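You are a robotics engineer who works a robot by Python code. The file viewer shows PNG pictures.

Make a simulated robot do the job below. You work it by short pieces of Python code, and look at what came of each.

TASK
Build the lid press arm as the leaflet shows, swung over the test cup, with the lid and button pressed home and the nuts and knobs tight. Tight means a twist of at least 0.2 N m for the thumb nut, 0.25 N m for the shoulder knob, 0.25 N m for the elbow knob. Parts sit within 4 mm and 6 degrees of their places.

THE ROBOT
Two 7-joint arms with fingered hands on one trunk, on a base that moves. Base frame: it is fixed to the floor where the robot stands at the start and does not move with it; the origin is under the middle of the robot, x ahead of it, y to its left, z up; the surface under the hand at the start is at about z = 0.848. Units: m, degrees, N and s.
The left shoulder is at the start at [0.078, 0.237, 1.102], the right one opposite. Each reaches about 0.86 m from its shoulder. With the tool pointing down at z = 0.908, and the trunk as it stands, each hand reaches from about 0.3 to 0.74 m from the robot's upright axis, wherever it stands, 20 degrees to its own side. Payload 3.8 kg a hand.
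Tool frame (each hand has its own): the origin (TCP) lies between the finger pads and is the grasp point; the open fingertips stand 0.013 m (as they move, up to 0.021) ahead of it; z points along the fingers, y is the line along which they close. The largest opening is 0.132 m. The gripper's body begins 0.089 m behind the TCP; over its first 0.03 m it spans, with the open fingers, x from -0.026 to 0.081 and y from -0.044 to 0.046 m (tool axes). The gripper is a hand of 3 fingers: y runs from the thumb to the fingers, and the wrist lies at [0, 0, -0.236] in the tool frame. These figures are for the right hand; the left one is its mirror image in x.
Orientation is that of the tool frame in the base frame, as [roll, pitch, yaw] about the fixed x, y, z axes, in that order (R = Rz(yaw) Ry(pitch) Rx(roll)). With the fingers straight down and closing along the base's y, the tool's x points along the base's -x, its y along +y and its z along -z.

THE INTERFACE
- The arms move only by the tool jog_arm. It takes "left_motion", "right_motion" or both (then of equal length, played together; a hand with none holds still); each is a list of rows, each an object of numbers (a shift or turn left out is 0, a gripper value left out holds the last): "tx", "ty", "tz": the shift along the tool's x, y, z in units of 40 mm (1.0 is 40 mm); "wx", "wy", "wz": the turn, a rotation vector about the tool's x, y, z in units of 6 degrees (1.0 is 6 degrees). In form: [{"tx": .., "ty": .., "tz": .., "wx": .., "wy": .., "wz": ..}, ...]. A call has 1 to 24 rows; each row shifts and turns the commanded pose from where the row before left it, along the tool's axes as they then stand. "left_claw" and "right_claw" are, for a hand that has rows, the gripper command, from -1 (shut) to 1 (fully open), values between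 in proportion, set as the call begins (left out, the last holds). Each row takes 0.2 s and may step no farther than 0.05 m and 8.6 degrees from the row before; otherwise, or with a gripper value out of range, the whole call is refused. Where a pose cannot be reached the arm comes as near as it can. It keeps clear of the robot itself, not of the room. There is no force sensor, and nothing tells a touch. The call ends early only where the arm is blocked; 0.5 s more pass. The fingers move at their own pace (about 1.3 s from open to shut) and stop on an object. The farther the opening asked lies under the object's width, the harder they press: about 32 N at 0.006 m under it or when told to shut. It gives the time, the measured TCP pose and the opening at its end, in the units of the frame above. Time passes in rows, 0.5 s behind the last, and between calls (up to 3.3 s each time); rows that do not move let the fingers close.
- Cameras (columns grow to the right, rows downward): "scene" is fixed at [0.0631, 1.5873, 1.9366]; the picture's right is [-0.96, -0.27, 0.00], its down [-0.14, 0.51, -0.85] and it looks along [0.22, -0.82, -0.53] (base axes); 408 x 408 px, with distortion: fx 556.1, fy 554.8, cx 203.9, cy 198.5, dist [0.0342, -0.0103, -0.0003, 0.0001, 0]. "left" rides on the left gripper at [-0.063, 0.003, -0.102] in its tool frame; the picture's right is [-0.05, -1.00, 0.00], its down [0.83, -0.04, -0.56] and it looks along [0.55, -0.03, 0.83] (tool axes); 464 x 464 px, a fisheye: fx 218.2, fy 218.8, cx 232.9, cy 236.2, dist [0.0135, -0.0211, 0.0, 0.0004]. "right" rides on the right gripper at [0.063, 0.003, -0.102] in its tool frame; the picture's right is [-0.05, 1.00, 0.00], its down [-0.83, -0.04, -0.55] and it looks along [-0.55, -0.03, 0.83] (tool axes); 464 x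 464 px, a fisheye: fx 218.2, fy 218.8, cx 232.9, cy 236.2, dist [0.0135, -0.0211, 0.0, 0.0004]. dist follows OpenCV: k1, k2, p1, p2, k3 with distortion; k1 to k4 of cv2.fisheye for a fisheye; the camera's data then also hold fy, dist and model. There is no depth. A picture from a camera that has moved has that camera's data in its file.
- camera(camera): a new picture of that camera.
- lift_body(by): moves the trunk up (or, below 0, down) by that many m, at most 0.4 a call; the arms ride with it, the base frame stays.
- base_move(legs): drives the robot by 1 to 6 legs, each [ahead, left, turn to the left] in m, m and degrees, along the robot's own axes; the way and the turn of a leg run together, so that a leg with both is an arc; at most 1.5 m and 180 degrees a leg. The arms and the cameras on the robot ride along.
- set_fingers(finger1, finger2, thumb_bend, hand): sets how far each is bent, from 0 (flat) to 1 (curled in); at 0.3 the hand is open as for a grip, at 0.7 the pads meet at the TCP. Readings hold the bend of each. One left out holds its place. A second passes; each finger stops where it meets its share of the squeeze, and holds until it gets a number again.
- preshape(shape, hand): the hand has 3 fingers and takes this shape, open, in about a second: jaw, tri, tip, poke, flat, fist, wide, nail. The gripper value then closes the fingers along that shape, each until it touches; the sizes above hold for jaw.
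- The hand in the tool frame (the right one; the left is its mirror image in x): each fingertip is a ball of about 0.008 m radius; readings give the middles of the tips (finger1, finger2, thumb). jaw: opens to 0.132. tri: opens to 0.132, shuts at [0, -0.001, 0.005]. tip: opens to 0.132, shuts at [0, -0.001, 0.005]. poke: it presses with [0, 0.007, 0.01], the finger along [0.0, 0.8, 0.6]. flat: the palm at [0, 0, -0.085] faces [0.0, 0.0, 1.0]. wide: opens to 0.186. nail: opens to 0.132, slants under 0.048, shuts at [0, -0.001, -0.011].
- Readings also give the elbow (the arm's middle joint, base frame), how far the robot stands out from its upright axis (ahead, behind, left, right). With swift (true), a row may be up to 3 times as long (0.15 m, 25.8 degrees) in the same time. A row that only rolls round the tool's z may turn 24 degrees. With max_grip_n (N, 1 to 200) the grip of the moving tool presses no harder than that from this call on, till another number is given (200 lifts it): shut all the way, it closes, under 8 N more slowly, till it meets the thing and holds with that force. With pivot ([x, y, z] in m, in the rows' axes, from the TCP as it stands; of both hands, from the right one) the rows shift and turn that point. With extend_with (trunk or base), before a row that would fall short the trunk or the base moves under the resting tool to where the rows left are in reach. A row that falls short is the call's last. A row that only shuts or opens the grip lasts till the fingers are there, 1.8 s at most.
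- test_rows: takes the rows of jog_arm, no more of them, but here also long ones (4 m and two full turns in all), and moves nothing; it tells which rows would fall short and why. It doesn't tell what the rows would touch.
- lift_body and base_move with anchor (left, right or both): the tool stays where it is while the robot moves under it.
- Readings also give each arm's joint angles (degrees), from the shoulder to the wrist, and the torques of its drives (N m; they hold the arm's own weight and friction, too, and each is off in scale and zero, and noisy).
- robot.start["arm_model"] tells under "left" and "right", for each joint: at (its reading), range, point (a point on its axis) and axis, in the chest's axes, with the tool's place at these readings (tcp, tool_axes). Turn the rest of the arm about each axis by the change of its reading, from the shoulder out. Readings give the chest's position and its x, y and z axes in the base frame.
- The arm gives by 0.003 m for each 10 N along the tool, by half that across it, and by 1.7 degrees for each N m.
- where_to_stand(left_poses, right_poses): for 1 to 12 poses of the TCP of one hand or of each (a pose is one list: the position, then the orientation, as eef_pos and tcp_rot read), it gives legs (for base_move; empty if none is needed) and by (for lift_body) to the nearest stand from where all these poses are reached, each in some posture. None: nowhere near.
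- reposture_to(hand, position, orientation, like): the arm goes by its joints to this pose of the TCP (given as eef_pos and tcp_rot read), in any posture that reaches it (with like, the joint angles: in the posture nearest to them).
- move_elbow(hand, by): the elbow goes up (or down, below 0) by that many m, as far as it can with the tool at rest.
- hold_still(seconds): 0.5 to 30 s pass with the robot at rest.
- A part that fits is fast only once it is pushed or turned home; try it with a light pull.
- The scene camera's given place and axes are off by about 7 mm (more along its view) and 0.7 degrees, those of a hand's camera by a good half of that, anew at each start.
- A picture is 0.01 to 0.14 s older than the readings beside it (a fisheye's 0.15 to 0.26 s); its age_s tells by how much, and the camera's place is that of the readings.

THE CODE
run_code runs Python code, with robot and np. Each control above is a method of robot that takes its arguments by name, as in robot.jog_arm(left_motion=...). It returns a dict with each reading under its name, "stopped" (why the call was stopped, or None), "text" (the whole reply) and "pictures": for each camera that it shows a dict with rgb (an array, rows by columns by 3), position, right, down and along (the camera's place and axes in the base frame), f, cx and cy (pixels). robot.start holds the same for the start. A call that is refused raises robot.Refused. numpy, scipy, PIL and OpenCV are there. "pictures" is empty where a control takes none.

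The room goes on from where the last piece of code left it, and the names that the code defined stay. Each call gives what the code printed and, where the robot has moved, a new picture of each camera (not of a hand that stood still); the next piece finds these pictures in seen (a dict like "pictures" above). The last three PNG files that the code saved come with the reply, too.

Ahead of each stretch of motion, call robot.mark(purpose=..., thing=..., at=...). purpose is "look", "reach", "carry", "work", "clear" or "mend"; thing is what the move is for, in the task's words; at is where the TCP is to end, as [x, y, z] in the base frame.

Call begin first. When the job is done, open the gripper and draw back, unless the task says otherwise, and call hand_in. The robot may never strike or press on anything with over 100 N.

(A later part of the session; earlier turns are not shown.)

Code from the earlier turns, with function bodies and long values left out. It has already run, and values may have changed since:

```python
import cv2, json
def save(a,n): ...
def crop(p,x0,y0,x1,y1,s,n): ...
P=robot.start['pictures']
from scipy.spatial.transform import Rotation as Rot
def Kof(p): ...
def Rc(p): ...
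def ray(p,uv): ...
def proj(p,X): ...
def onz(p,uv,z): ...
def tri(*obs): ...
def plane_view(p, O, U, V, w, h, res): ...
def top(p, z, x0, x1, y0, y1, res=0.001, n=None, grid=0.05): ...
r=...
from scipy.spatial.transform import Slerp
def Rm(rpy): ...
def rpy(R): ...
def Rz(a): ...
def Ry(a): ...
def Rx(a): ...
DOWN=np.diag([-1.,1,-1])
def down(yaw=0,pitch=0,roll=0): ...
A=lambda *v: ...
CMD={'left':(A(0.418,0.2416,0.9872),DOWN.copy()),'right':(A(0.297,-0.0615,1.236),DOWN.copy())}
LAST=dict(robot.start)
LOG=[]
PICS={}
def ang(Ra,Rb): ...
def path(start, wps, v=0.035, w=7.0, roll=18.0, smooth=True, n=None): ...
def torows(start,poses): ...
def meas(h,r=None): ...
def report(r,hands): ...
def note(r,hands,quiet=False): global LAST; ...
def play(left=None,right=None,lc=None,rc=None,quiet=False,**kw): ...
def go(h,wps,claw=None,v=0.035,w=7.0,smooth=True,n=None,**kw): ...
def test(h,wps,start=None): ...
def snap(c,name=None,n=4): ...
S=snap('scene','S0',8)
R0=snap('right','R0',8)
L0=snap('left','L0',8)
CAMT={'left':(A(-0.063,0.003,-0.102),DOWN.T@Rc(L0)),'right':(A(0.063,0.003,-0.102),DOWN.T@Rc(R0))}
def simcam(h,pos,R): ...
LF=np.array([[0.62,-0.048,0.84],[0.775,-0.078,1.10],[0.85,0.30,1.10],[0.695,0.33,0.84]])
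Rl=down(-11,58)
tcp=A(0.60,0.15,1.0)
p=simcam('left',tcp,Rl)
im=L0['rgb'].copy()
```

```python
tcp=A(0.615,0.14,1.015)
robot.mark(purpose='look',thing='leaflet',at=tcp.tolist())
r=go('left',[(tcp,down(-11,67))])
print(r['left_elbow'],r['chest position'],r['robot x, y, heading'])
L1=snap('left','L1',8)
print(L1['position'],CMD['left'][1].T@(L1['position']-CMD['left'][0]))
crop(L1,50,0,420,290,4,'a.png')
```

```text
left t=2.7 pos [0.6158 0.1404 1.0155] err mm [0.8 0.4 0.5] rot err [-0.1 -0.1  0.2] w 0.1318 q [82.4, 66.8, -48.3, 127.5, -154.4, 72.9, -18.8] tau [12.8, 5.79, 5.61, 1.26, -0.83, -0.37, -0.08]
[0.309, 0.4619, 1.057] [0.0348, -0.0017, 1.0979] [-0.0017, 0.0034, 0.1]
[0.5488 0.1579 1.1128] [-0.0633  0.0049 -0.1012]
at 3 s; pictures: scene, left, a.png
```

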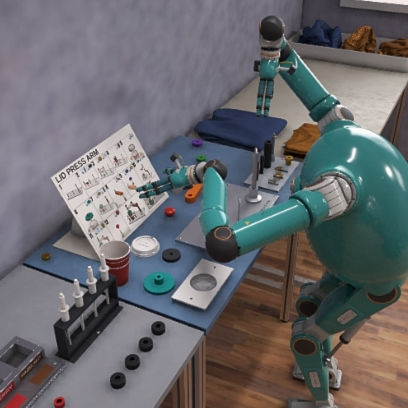

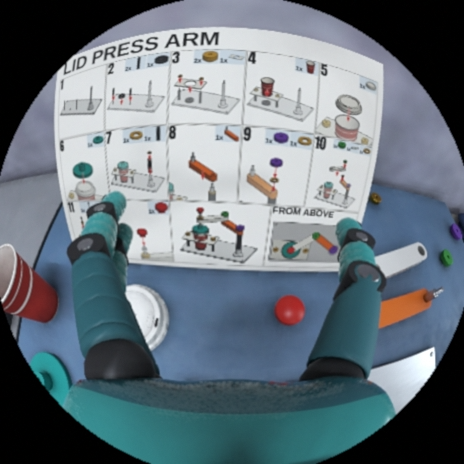

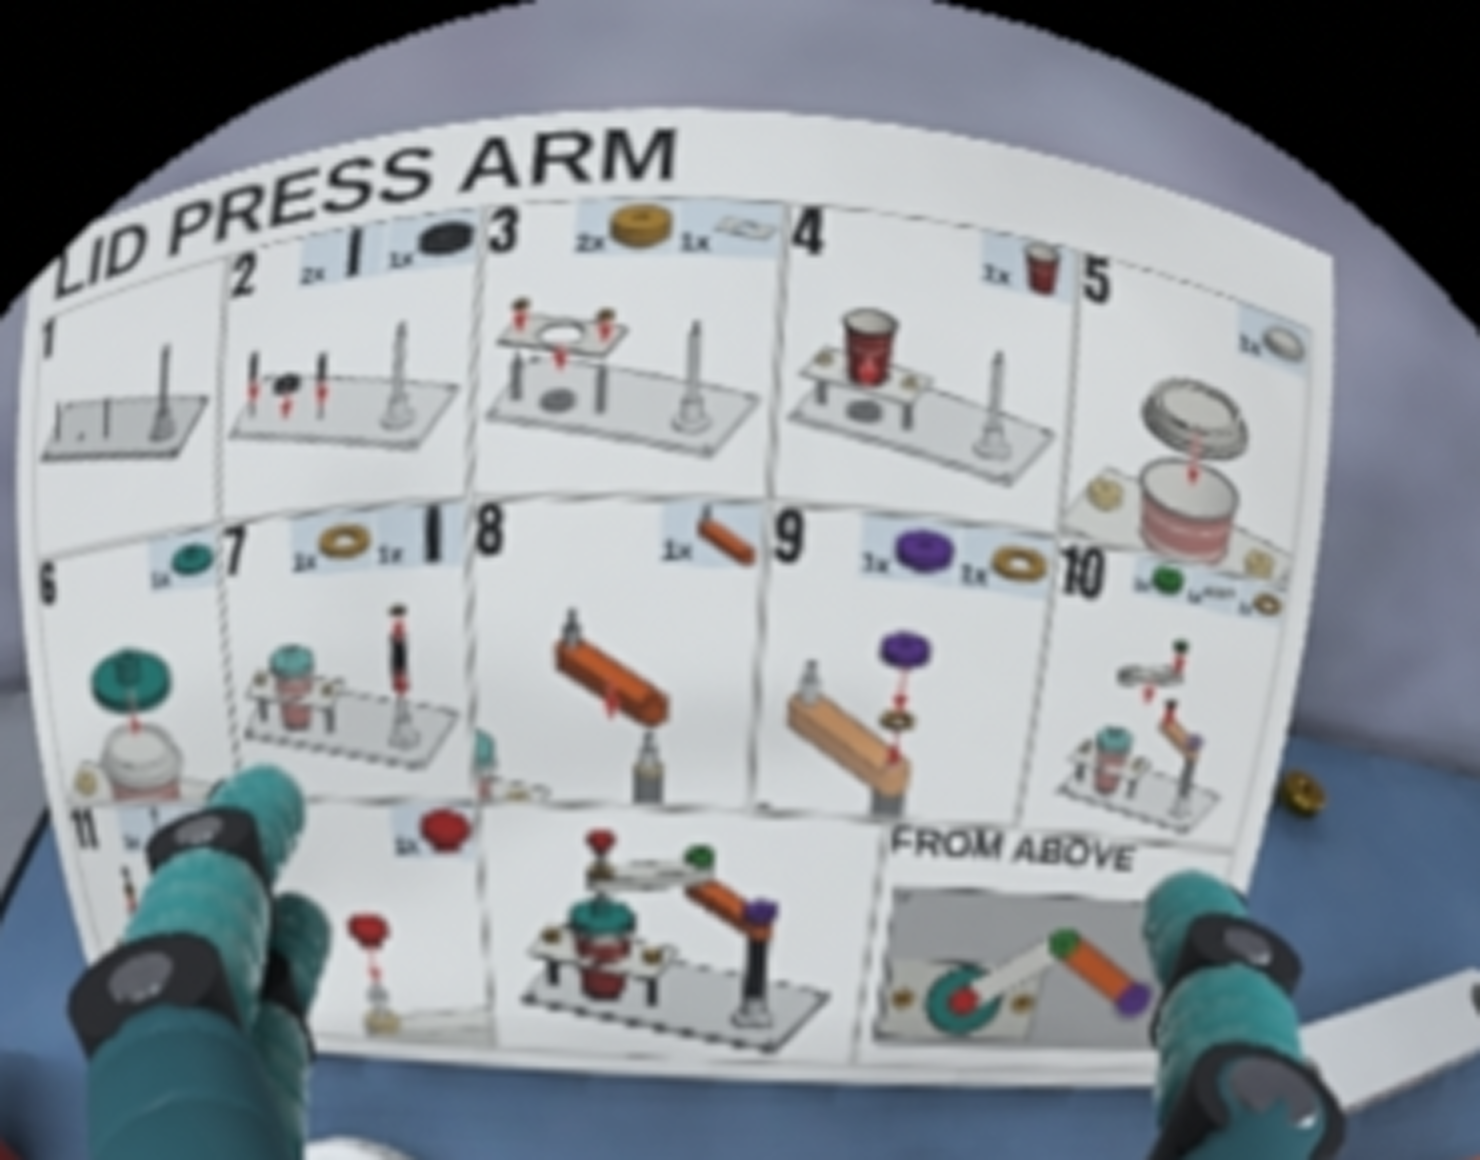

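```python
S1=snap('scene','S1',8)
# leaflet plane
c4=lambda x,y:(50+x/4-0.375,y/4-0.375)
print(tri((L1,c4(1333,257)),(R0,(238.5,362))))
TR=tri((L1,c4(1333,257)),(R0,(238.5,362)))[0]
BR=A(0.615,-0.047,0.843)
U=Rz(-11)@A(0,-1,0); V=(BR-TR); V-=U*(U@V); V/=np.linalg.norm(V); print(V)
O=TR-U*0.42-V*0.01
im=plane_view(L1,O,U,V,0.43,0.33,0.0003)
save(im,'a.png')
crop(L1,305,130,385,215,14,'b.png')
crop(S1,80,195,130,255,18,'c.png')
```

```text
(array([ 0.778 , -0.071 ,  1.1031]), array([0.0025, 0.0025]))
[-0.5249  0.102  -0.845 ]
at 3 s; pictures: a.png, b.png, c.png
```

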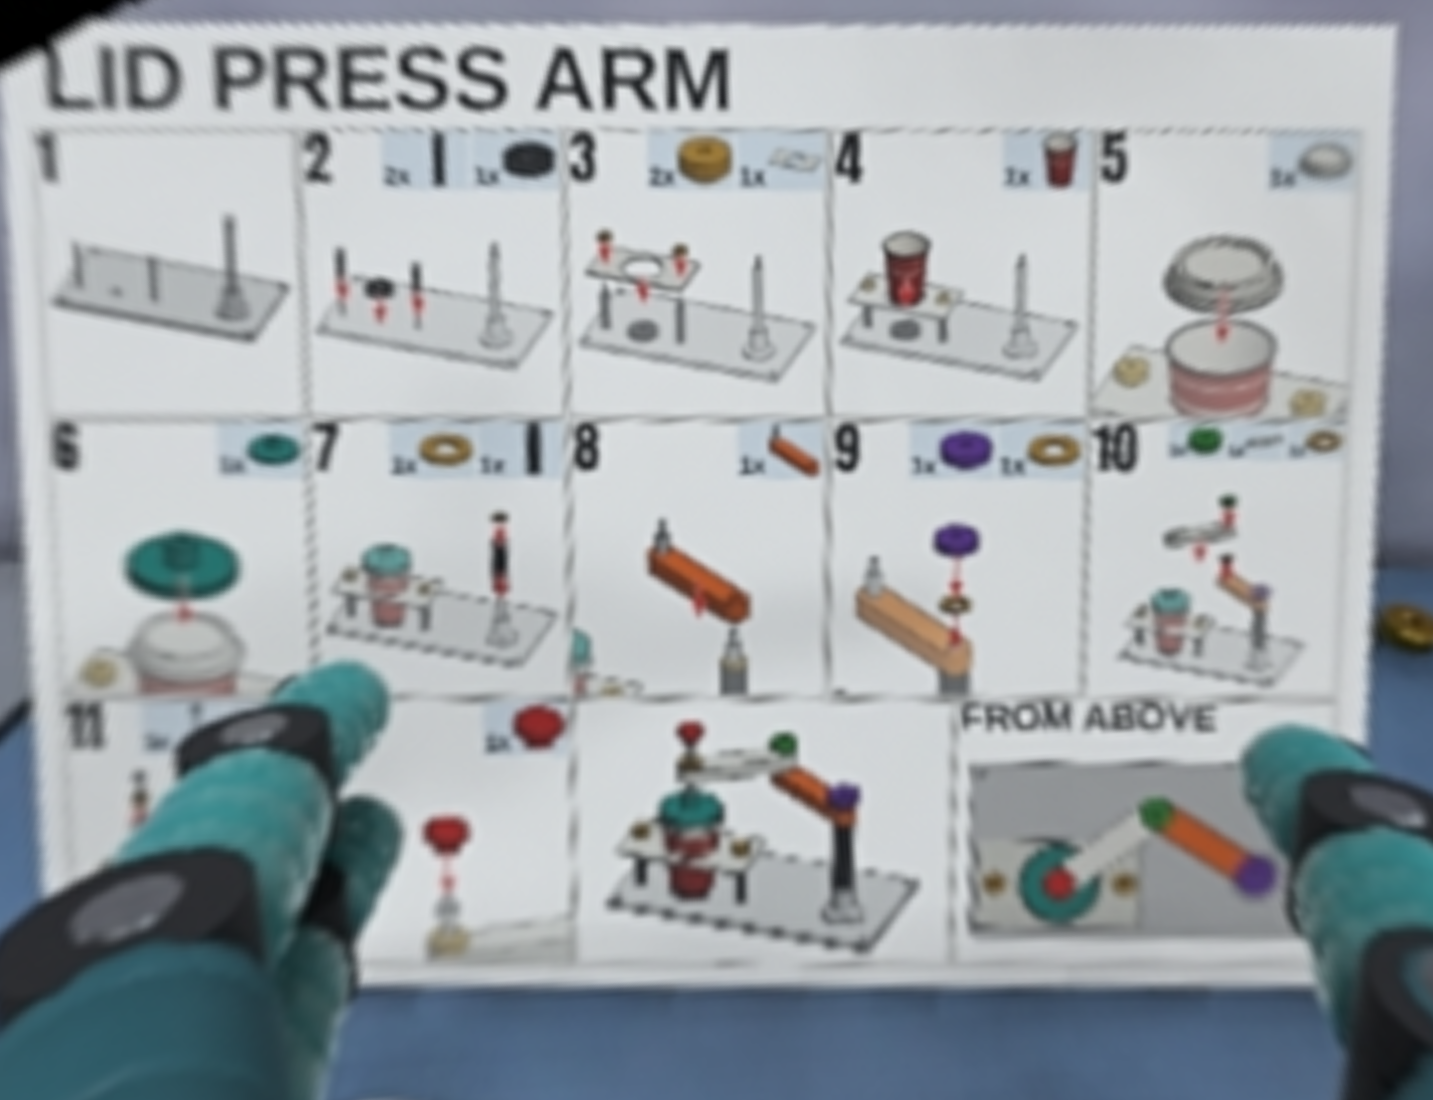

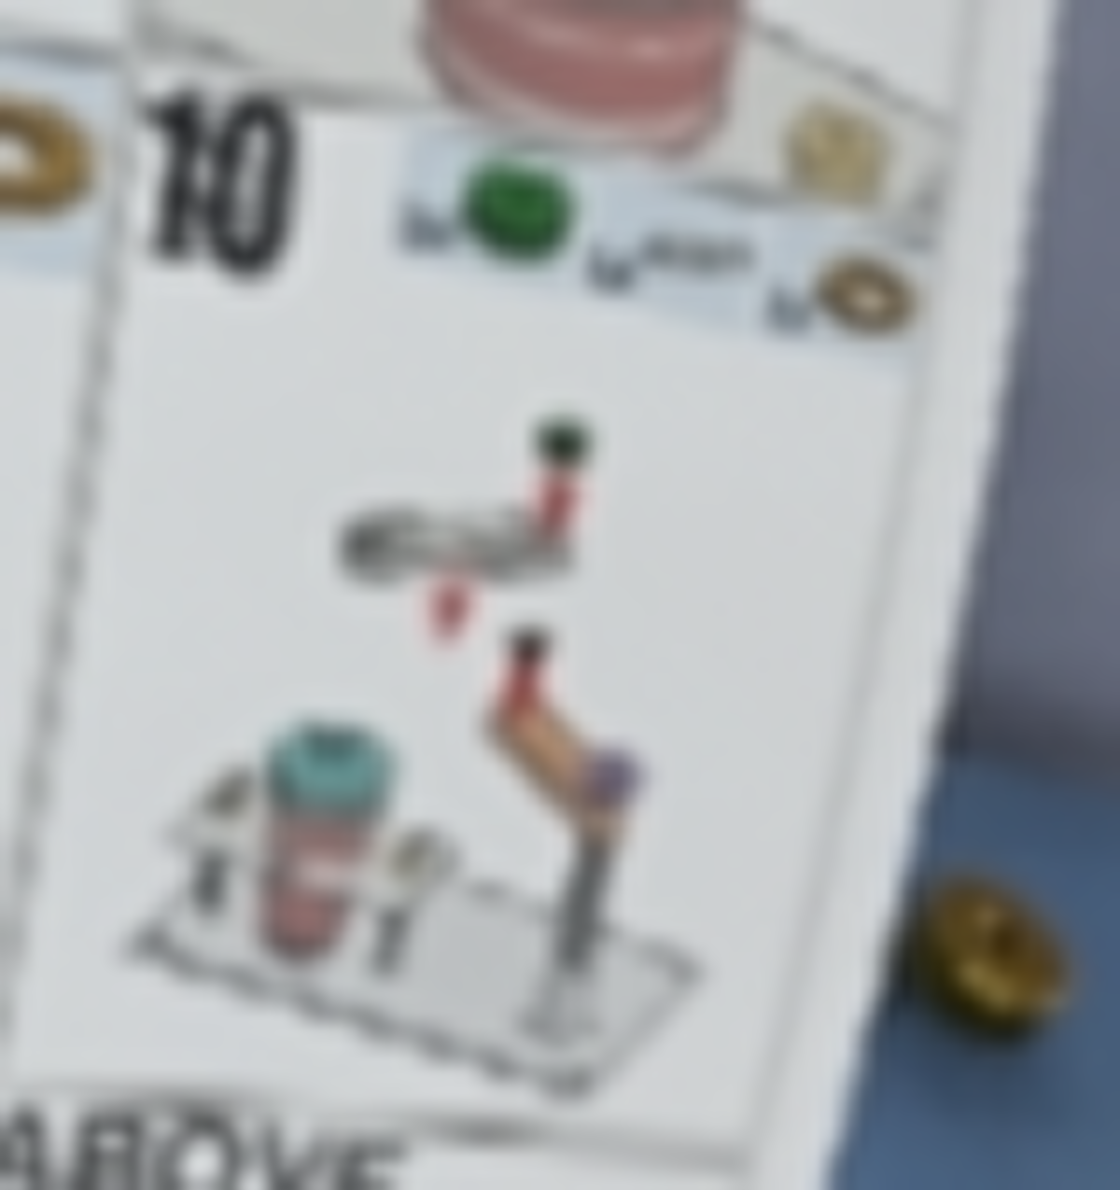

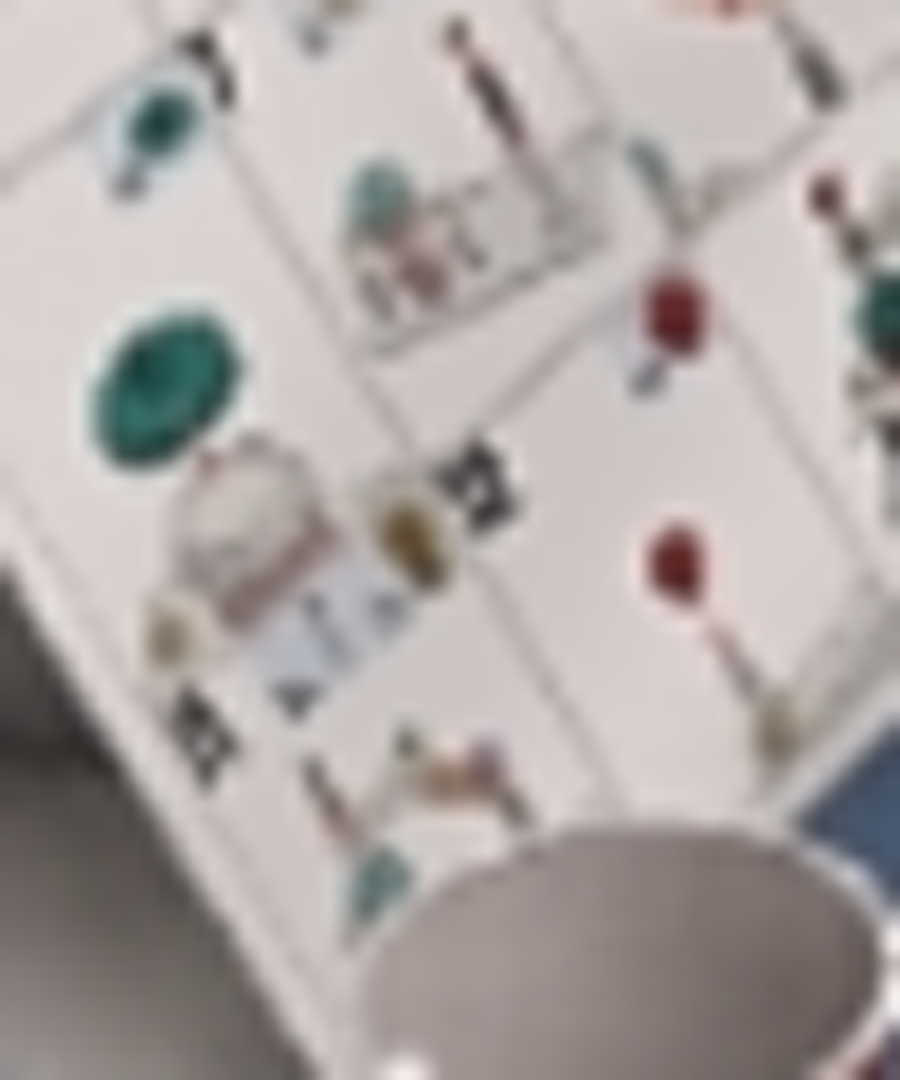

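```python
k3=lambda x,y:((x+0.5)/3-0.5,(y+0.5)/3-0.5)
pts={'cFL':((817,219),(1003,657)),'cNL':((676,708),(1077,438)),'cFR':((1383,570),(554,595)),'cNR':((1240,825),(570,336)),
'sFL':((840,254),(995,644)),'sNL':((705,693),(1063,447)),'sFR':((1375,576),(569,585)),'sNR':((1238,811),(587,353)),
'pin':((946,642),(948,482)),'studLb':((779,593),(1026,502)),'studLt':((815,738),(1085,543)),'studRt':((1171,806),(889,493)),
'hub':((240,300),(1190,649)),'hFL':((170,453),(1240,592)),'hFR':((569,507),(1105,547)),'hNR':((535,731),(1142,436)),'hhL':((206,563),(1243,541)),'hhR':((501,620),(1140,499))}
for k,(a,b) in pts.items(): print(k,*tri((L0,k3(*a)),(R0,k3(*b))))
print('nut2',onz(S,(46,256),0.85)); print('nut1',tri((R0,k3(597,862)),(L1,c4(1304,792))))
def zoom(p,x0,y0,x1,y1,s,n=None,curves=(),pts=(),tick=10,gamma=1.0):
    x0=max(int(x0),0);y0=max(int(y0),0);x1=int(x1);y1=int(y1)
    a=p['rgb'][y0:y1,x0:x1]
    if gamma!=1: a=(255*(a/255.)**gamma).astype(np.uint8)
    im=cv2.resize(a,None,fx=s,fy=s,interpolation=cv2.INTER_CUBIC).copy()
    f=lambda uv:((np.array(uv,float)-[x0,y0]+0.5)*s-0.5)
    for c in curves: cv2.polylines(im,[np.round(f(c)*16).astype(np.int32)],False,(255,0,255),1,cv2.LINE_AA,4)
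    for q in pts: cv2.circle(im,tuple(int(v) for v in np.round(f(q)*16)),20,(0,255,0),-1,cv2.LINE_AA,4)
    if tick:
        for x in range((x0//tick+1)*tick,x1,tick):
            i=int(f((x,0))[0]); cv2.line(im,(i,0),(i,6),(255,255,0),1); cv2.putText(im,str(x),(i-12,18),0,0.38,(255,255,0),1)
        for y in range((y0//tick+1)*tick,y1,tick):
            j=int(f((0,y))[1]); cv2.line(im,(0,j),(6,j),(255,255,0),1); cv2.putText(im,str(y),(8,j+4),0,0.38,(255,255,0),1)
    if n: save(im,n)
    return im
zoom(L1,340,180,464,420,6,'a.png')
zoom(L1,0,230,190,420,7,'b.png')
zoom(S1,150,110,310,260,8,'c.png')
```

```text
cFL [0.5222 0.2082 0.8423] [0.0031 0.0031]
cNL [0.3133 0.2494 0.8393] [0.0028 0.0028]
cFR [ 0.4447 -0.1911  0.8401] [0.0022 0.0022]
cNR [ 0.2369 -0.1528  0.8419] [0.0032 0.0032]
sFL [0.5101 0.1986 0.8392] [0.0033 0.0033]
sNL [0.3224 0.2365 0.8395] [0.0027 0.0027]
sFR [ 0.4376 -0.1772  0.8419] [0.0038 0.0038]
sNR [ 0.2507 -0.1411  0.8411] [0.0023 0.0023]
pin [0.3581 0.1317 0.8441] [0.0026 0.0026]
studLb [0.3731 0.2079 0.8382] [0.002 0.002]
studLt [0.3724 0.2077 0.9392] [0.002 0.002]
studRt [0.3435 0.0562 0.9369] [0.0026 0.0026]
hub [0.5076 0.4302 0.8538] [0.0019 0.0019]
hFL [0.4461 0.4971 0.84  ] [0.0029 0.0029]
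hFR [0.408  0.294  0.8444] [0.0024 0.0024]
hNR [0.3019 0.3147 0.8461] [0.0023 0.0023]
hhL [0.3889 0.482  0.8419] [0.0009 0.0009]
hhR [0.3592 0.3246 0.8454] [0.0015 0.0015]
nut2 [0.9073 0.3852 0.85  ]
nut1 (array([ 0.7714, -0.2021,  0.8389]), array([0.007, 0.007]))
at 3 s; pictures: a.png, b.png, c.png
```

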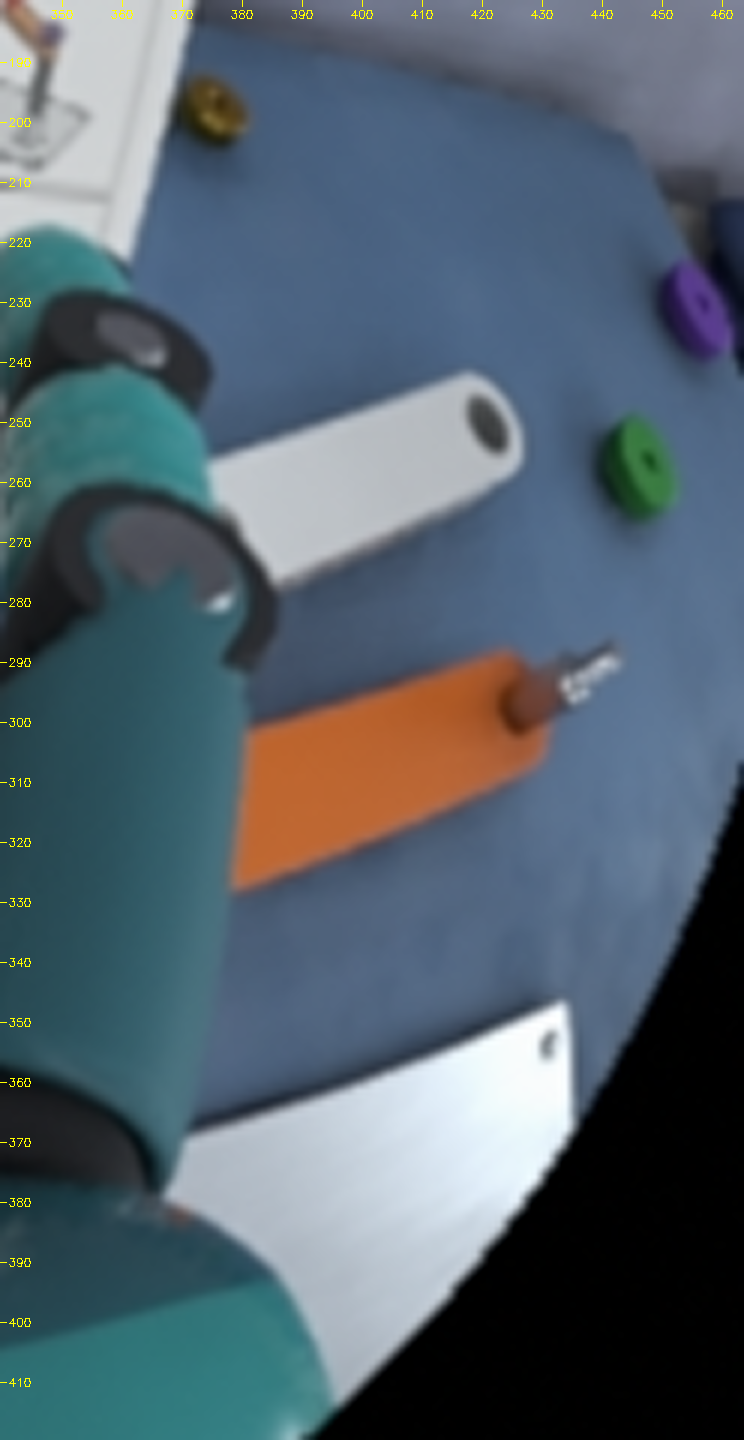

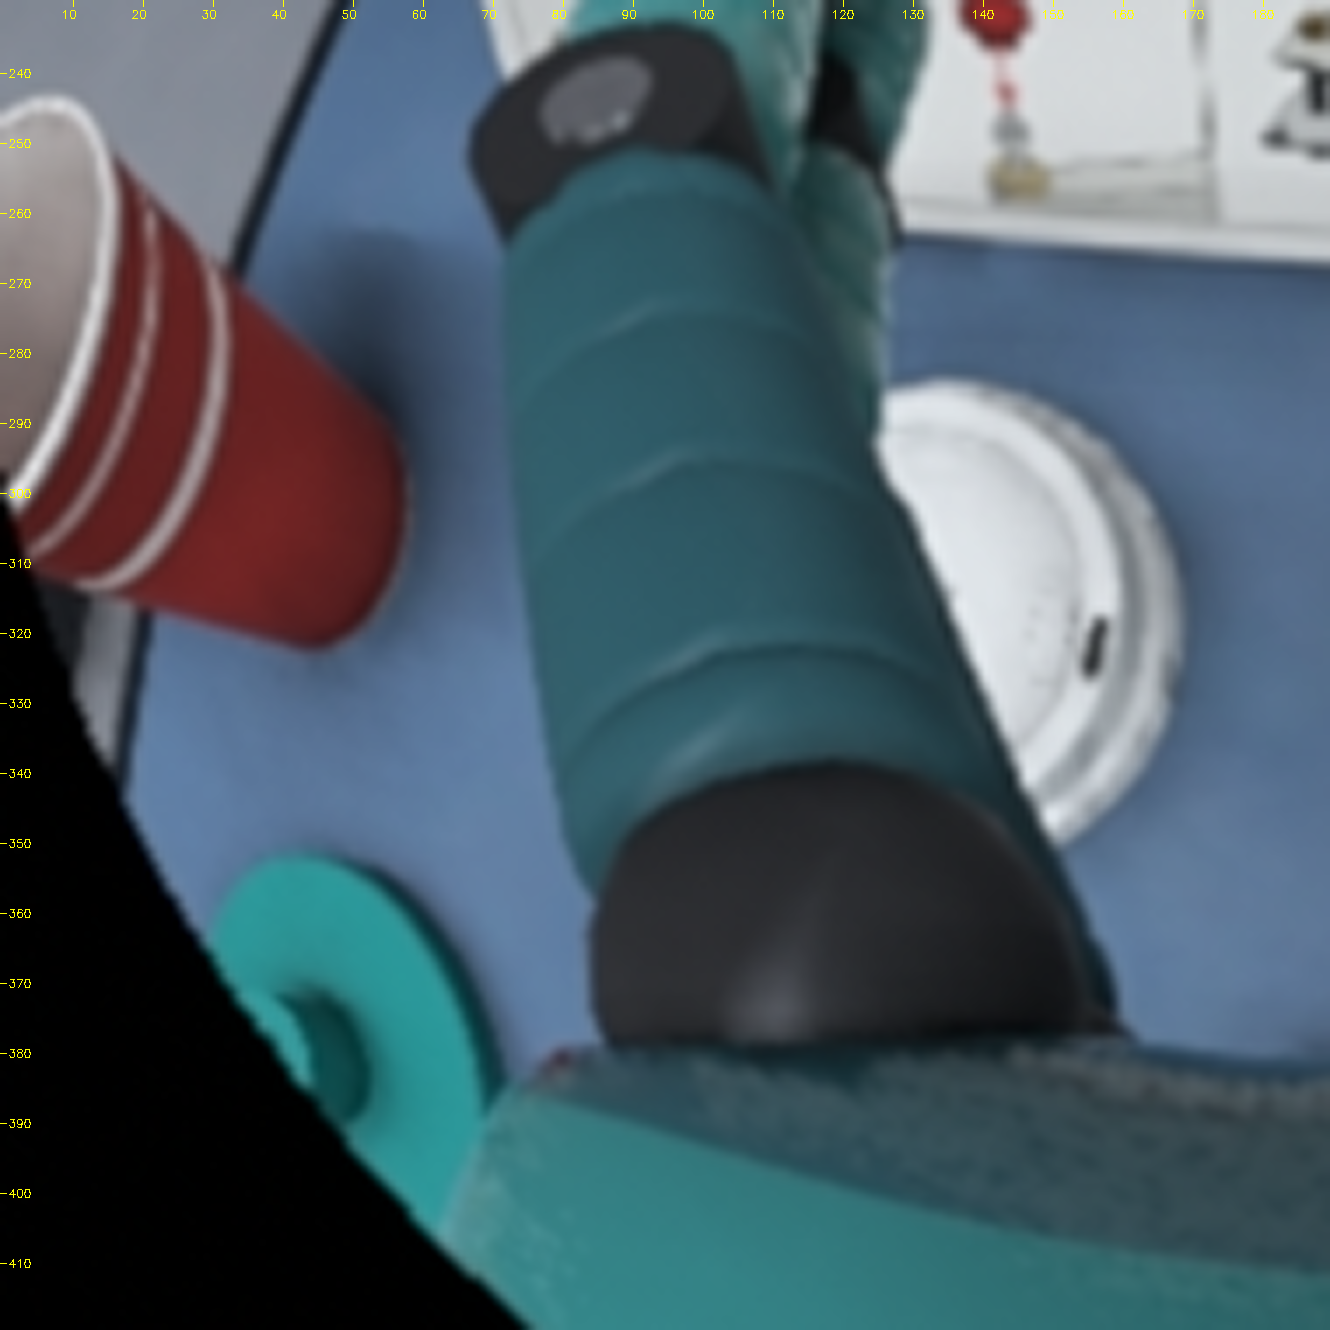

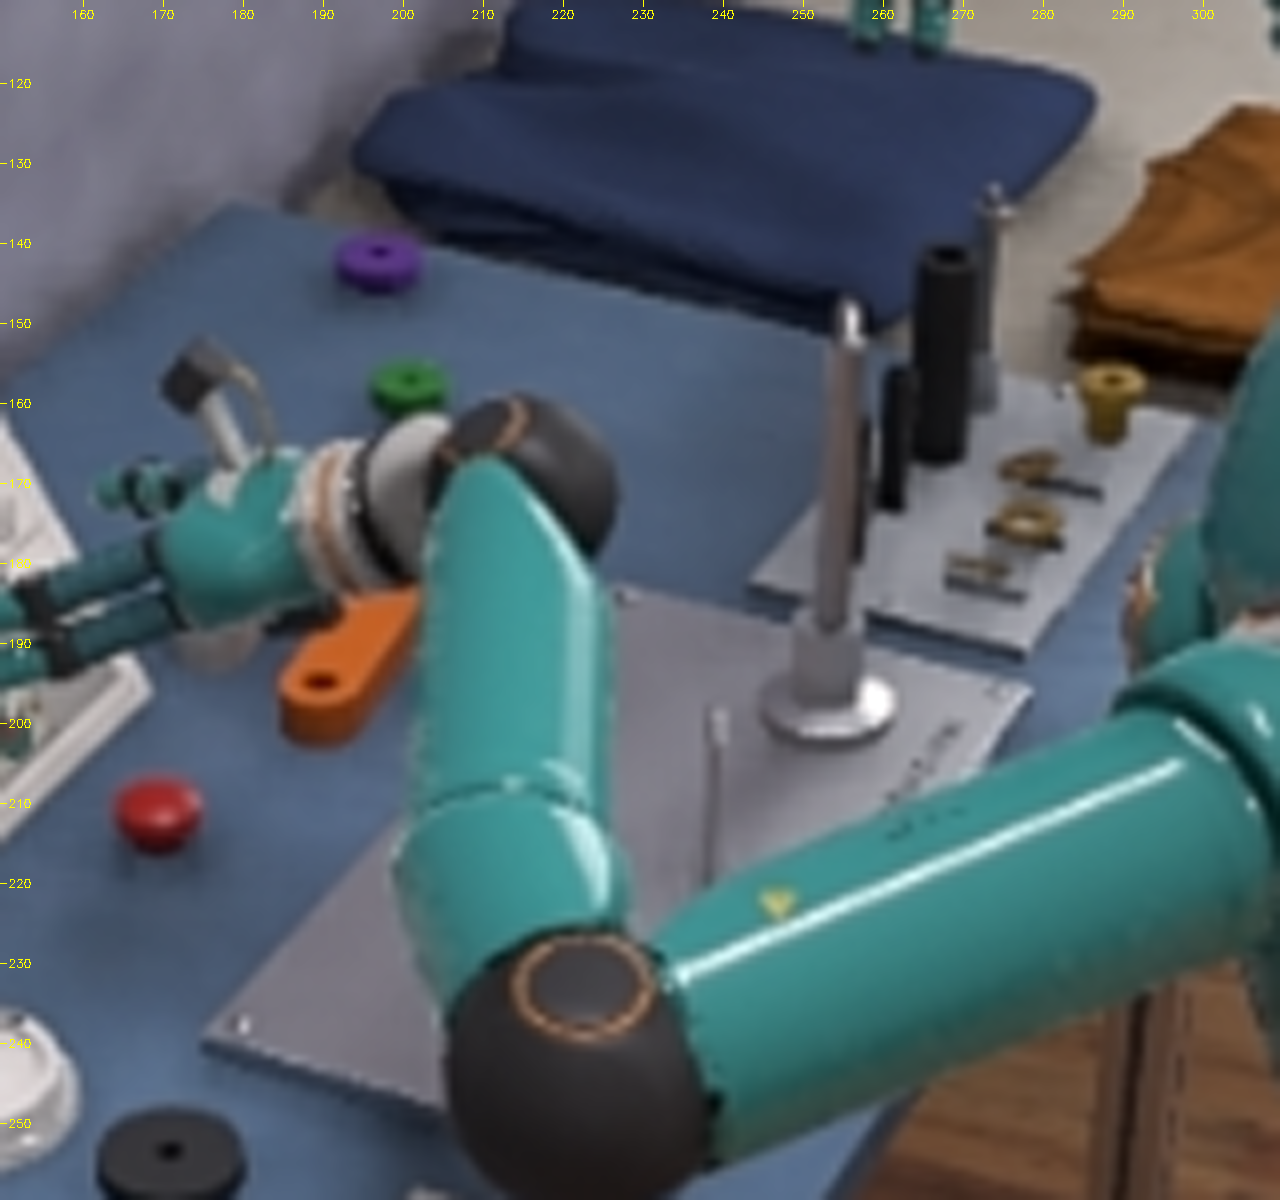

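```python
def cl(w): return float(np.clip(2*w/0.132-1,-1,1))
tl=A(0.51,0.287,0.965); tr=A(0.345,-0.245,1.06)
pl=path(CMD['left'],[(tl,down(-11))],n=14)
pr=path(CMD['right'],[(A(0.335,-0.2,1.17),down(50)),(tr,down(79))],n=14)
print(robot.test_rows(left_motion=torows(CMD['left'],pl),right_motion=torows(CMD['right'],pr))['text'])
robot.mark(purpose='reach',thing='black pad and spacer',at=tl.tolist())
r=play(left=pl,right=pr,lc=cl(0.085),rc=cl(0.045))
print(r['left_fingertips'],r['right_fingertips'],r['left_bend'],r['right_bend'],r['chest position'])
L2=snap('left','L2'); R2=snap('right','R2'); S2=snap('scene','S2')
for h,p in (('left',L2),('right',R2)): print(CMD[h][1].T@(p['position']-CMD[h][0]), np.degrees(Rot.from_matrix(CAMT[h][1].T@CMD[h][1].T@Rc(p)).as_rotvec()))
zoom(L2,0,0,464,400,3,'a.png',tick=20); zoom(R2,0,0,464,400,3,'b.png',tick=20)
```

```text
every row is in reach
left fingertips at the last pose, as now bent (base frame): [[0.536, 0.358, 0.96], [0.512, 0.362, 0.96], [0.496, 0.214, 0.961]]
right fingertips at the last pose, as now bent (base frame): [[0.271, -0.243, 1.055], [0.275, -0.22, 1.055], [0.419, -0.26, 1.056]]
left t=5.9 pos [0.5116 0.2889 0.965 ] err mm [1.6 1.9 0. ] rot err [-0.3  0.2 -0.1] w 0.0842 q [93.6, 75.8, -49.2, 99.5, -84.4, 103.8, -54.4] tau [13.76, 6.09, 5.63, -0.12, 0.01, -0.05, 0.03]
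right t=5.9 pos [ 0.3456 -0.2455  1.0595] err mm [ 0.6 -0.5 -0.5] rot err [-0.1  0.2  0.2] w 0.0449 q [116.3, 91.4, -55.6, 128.2, 122.6, -103.5, -99.1] tau [8.39, 2.69, 5.19, -2.47, 0.05, -0.08, -0.03]
[[-0.0125, 0.0503, 0.0059], [0.012, 0.0506, 0.0058], [-0.0001, -0.0514, 0.0039]] [[0.0114, 0.0298, 0.0046], [-0.0118, 0.0296, 0.0053], [0.0001, -0.0324, 0.0037]] [0.45, 0.45, 0.45] [0.56, 0.56, 0.56] [0.0328, 0.0002, 1.1013]
[-0.0651  0.0062 -0.1023] [0.079  0.2252 0.4057]
[ 0.0621  0.0032 -0.1017] [0.0019 0.1221 0.012 ]
at 6 s; pictures: scene, right, left, a.png, b.png
```

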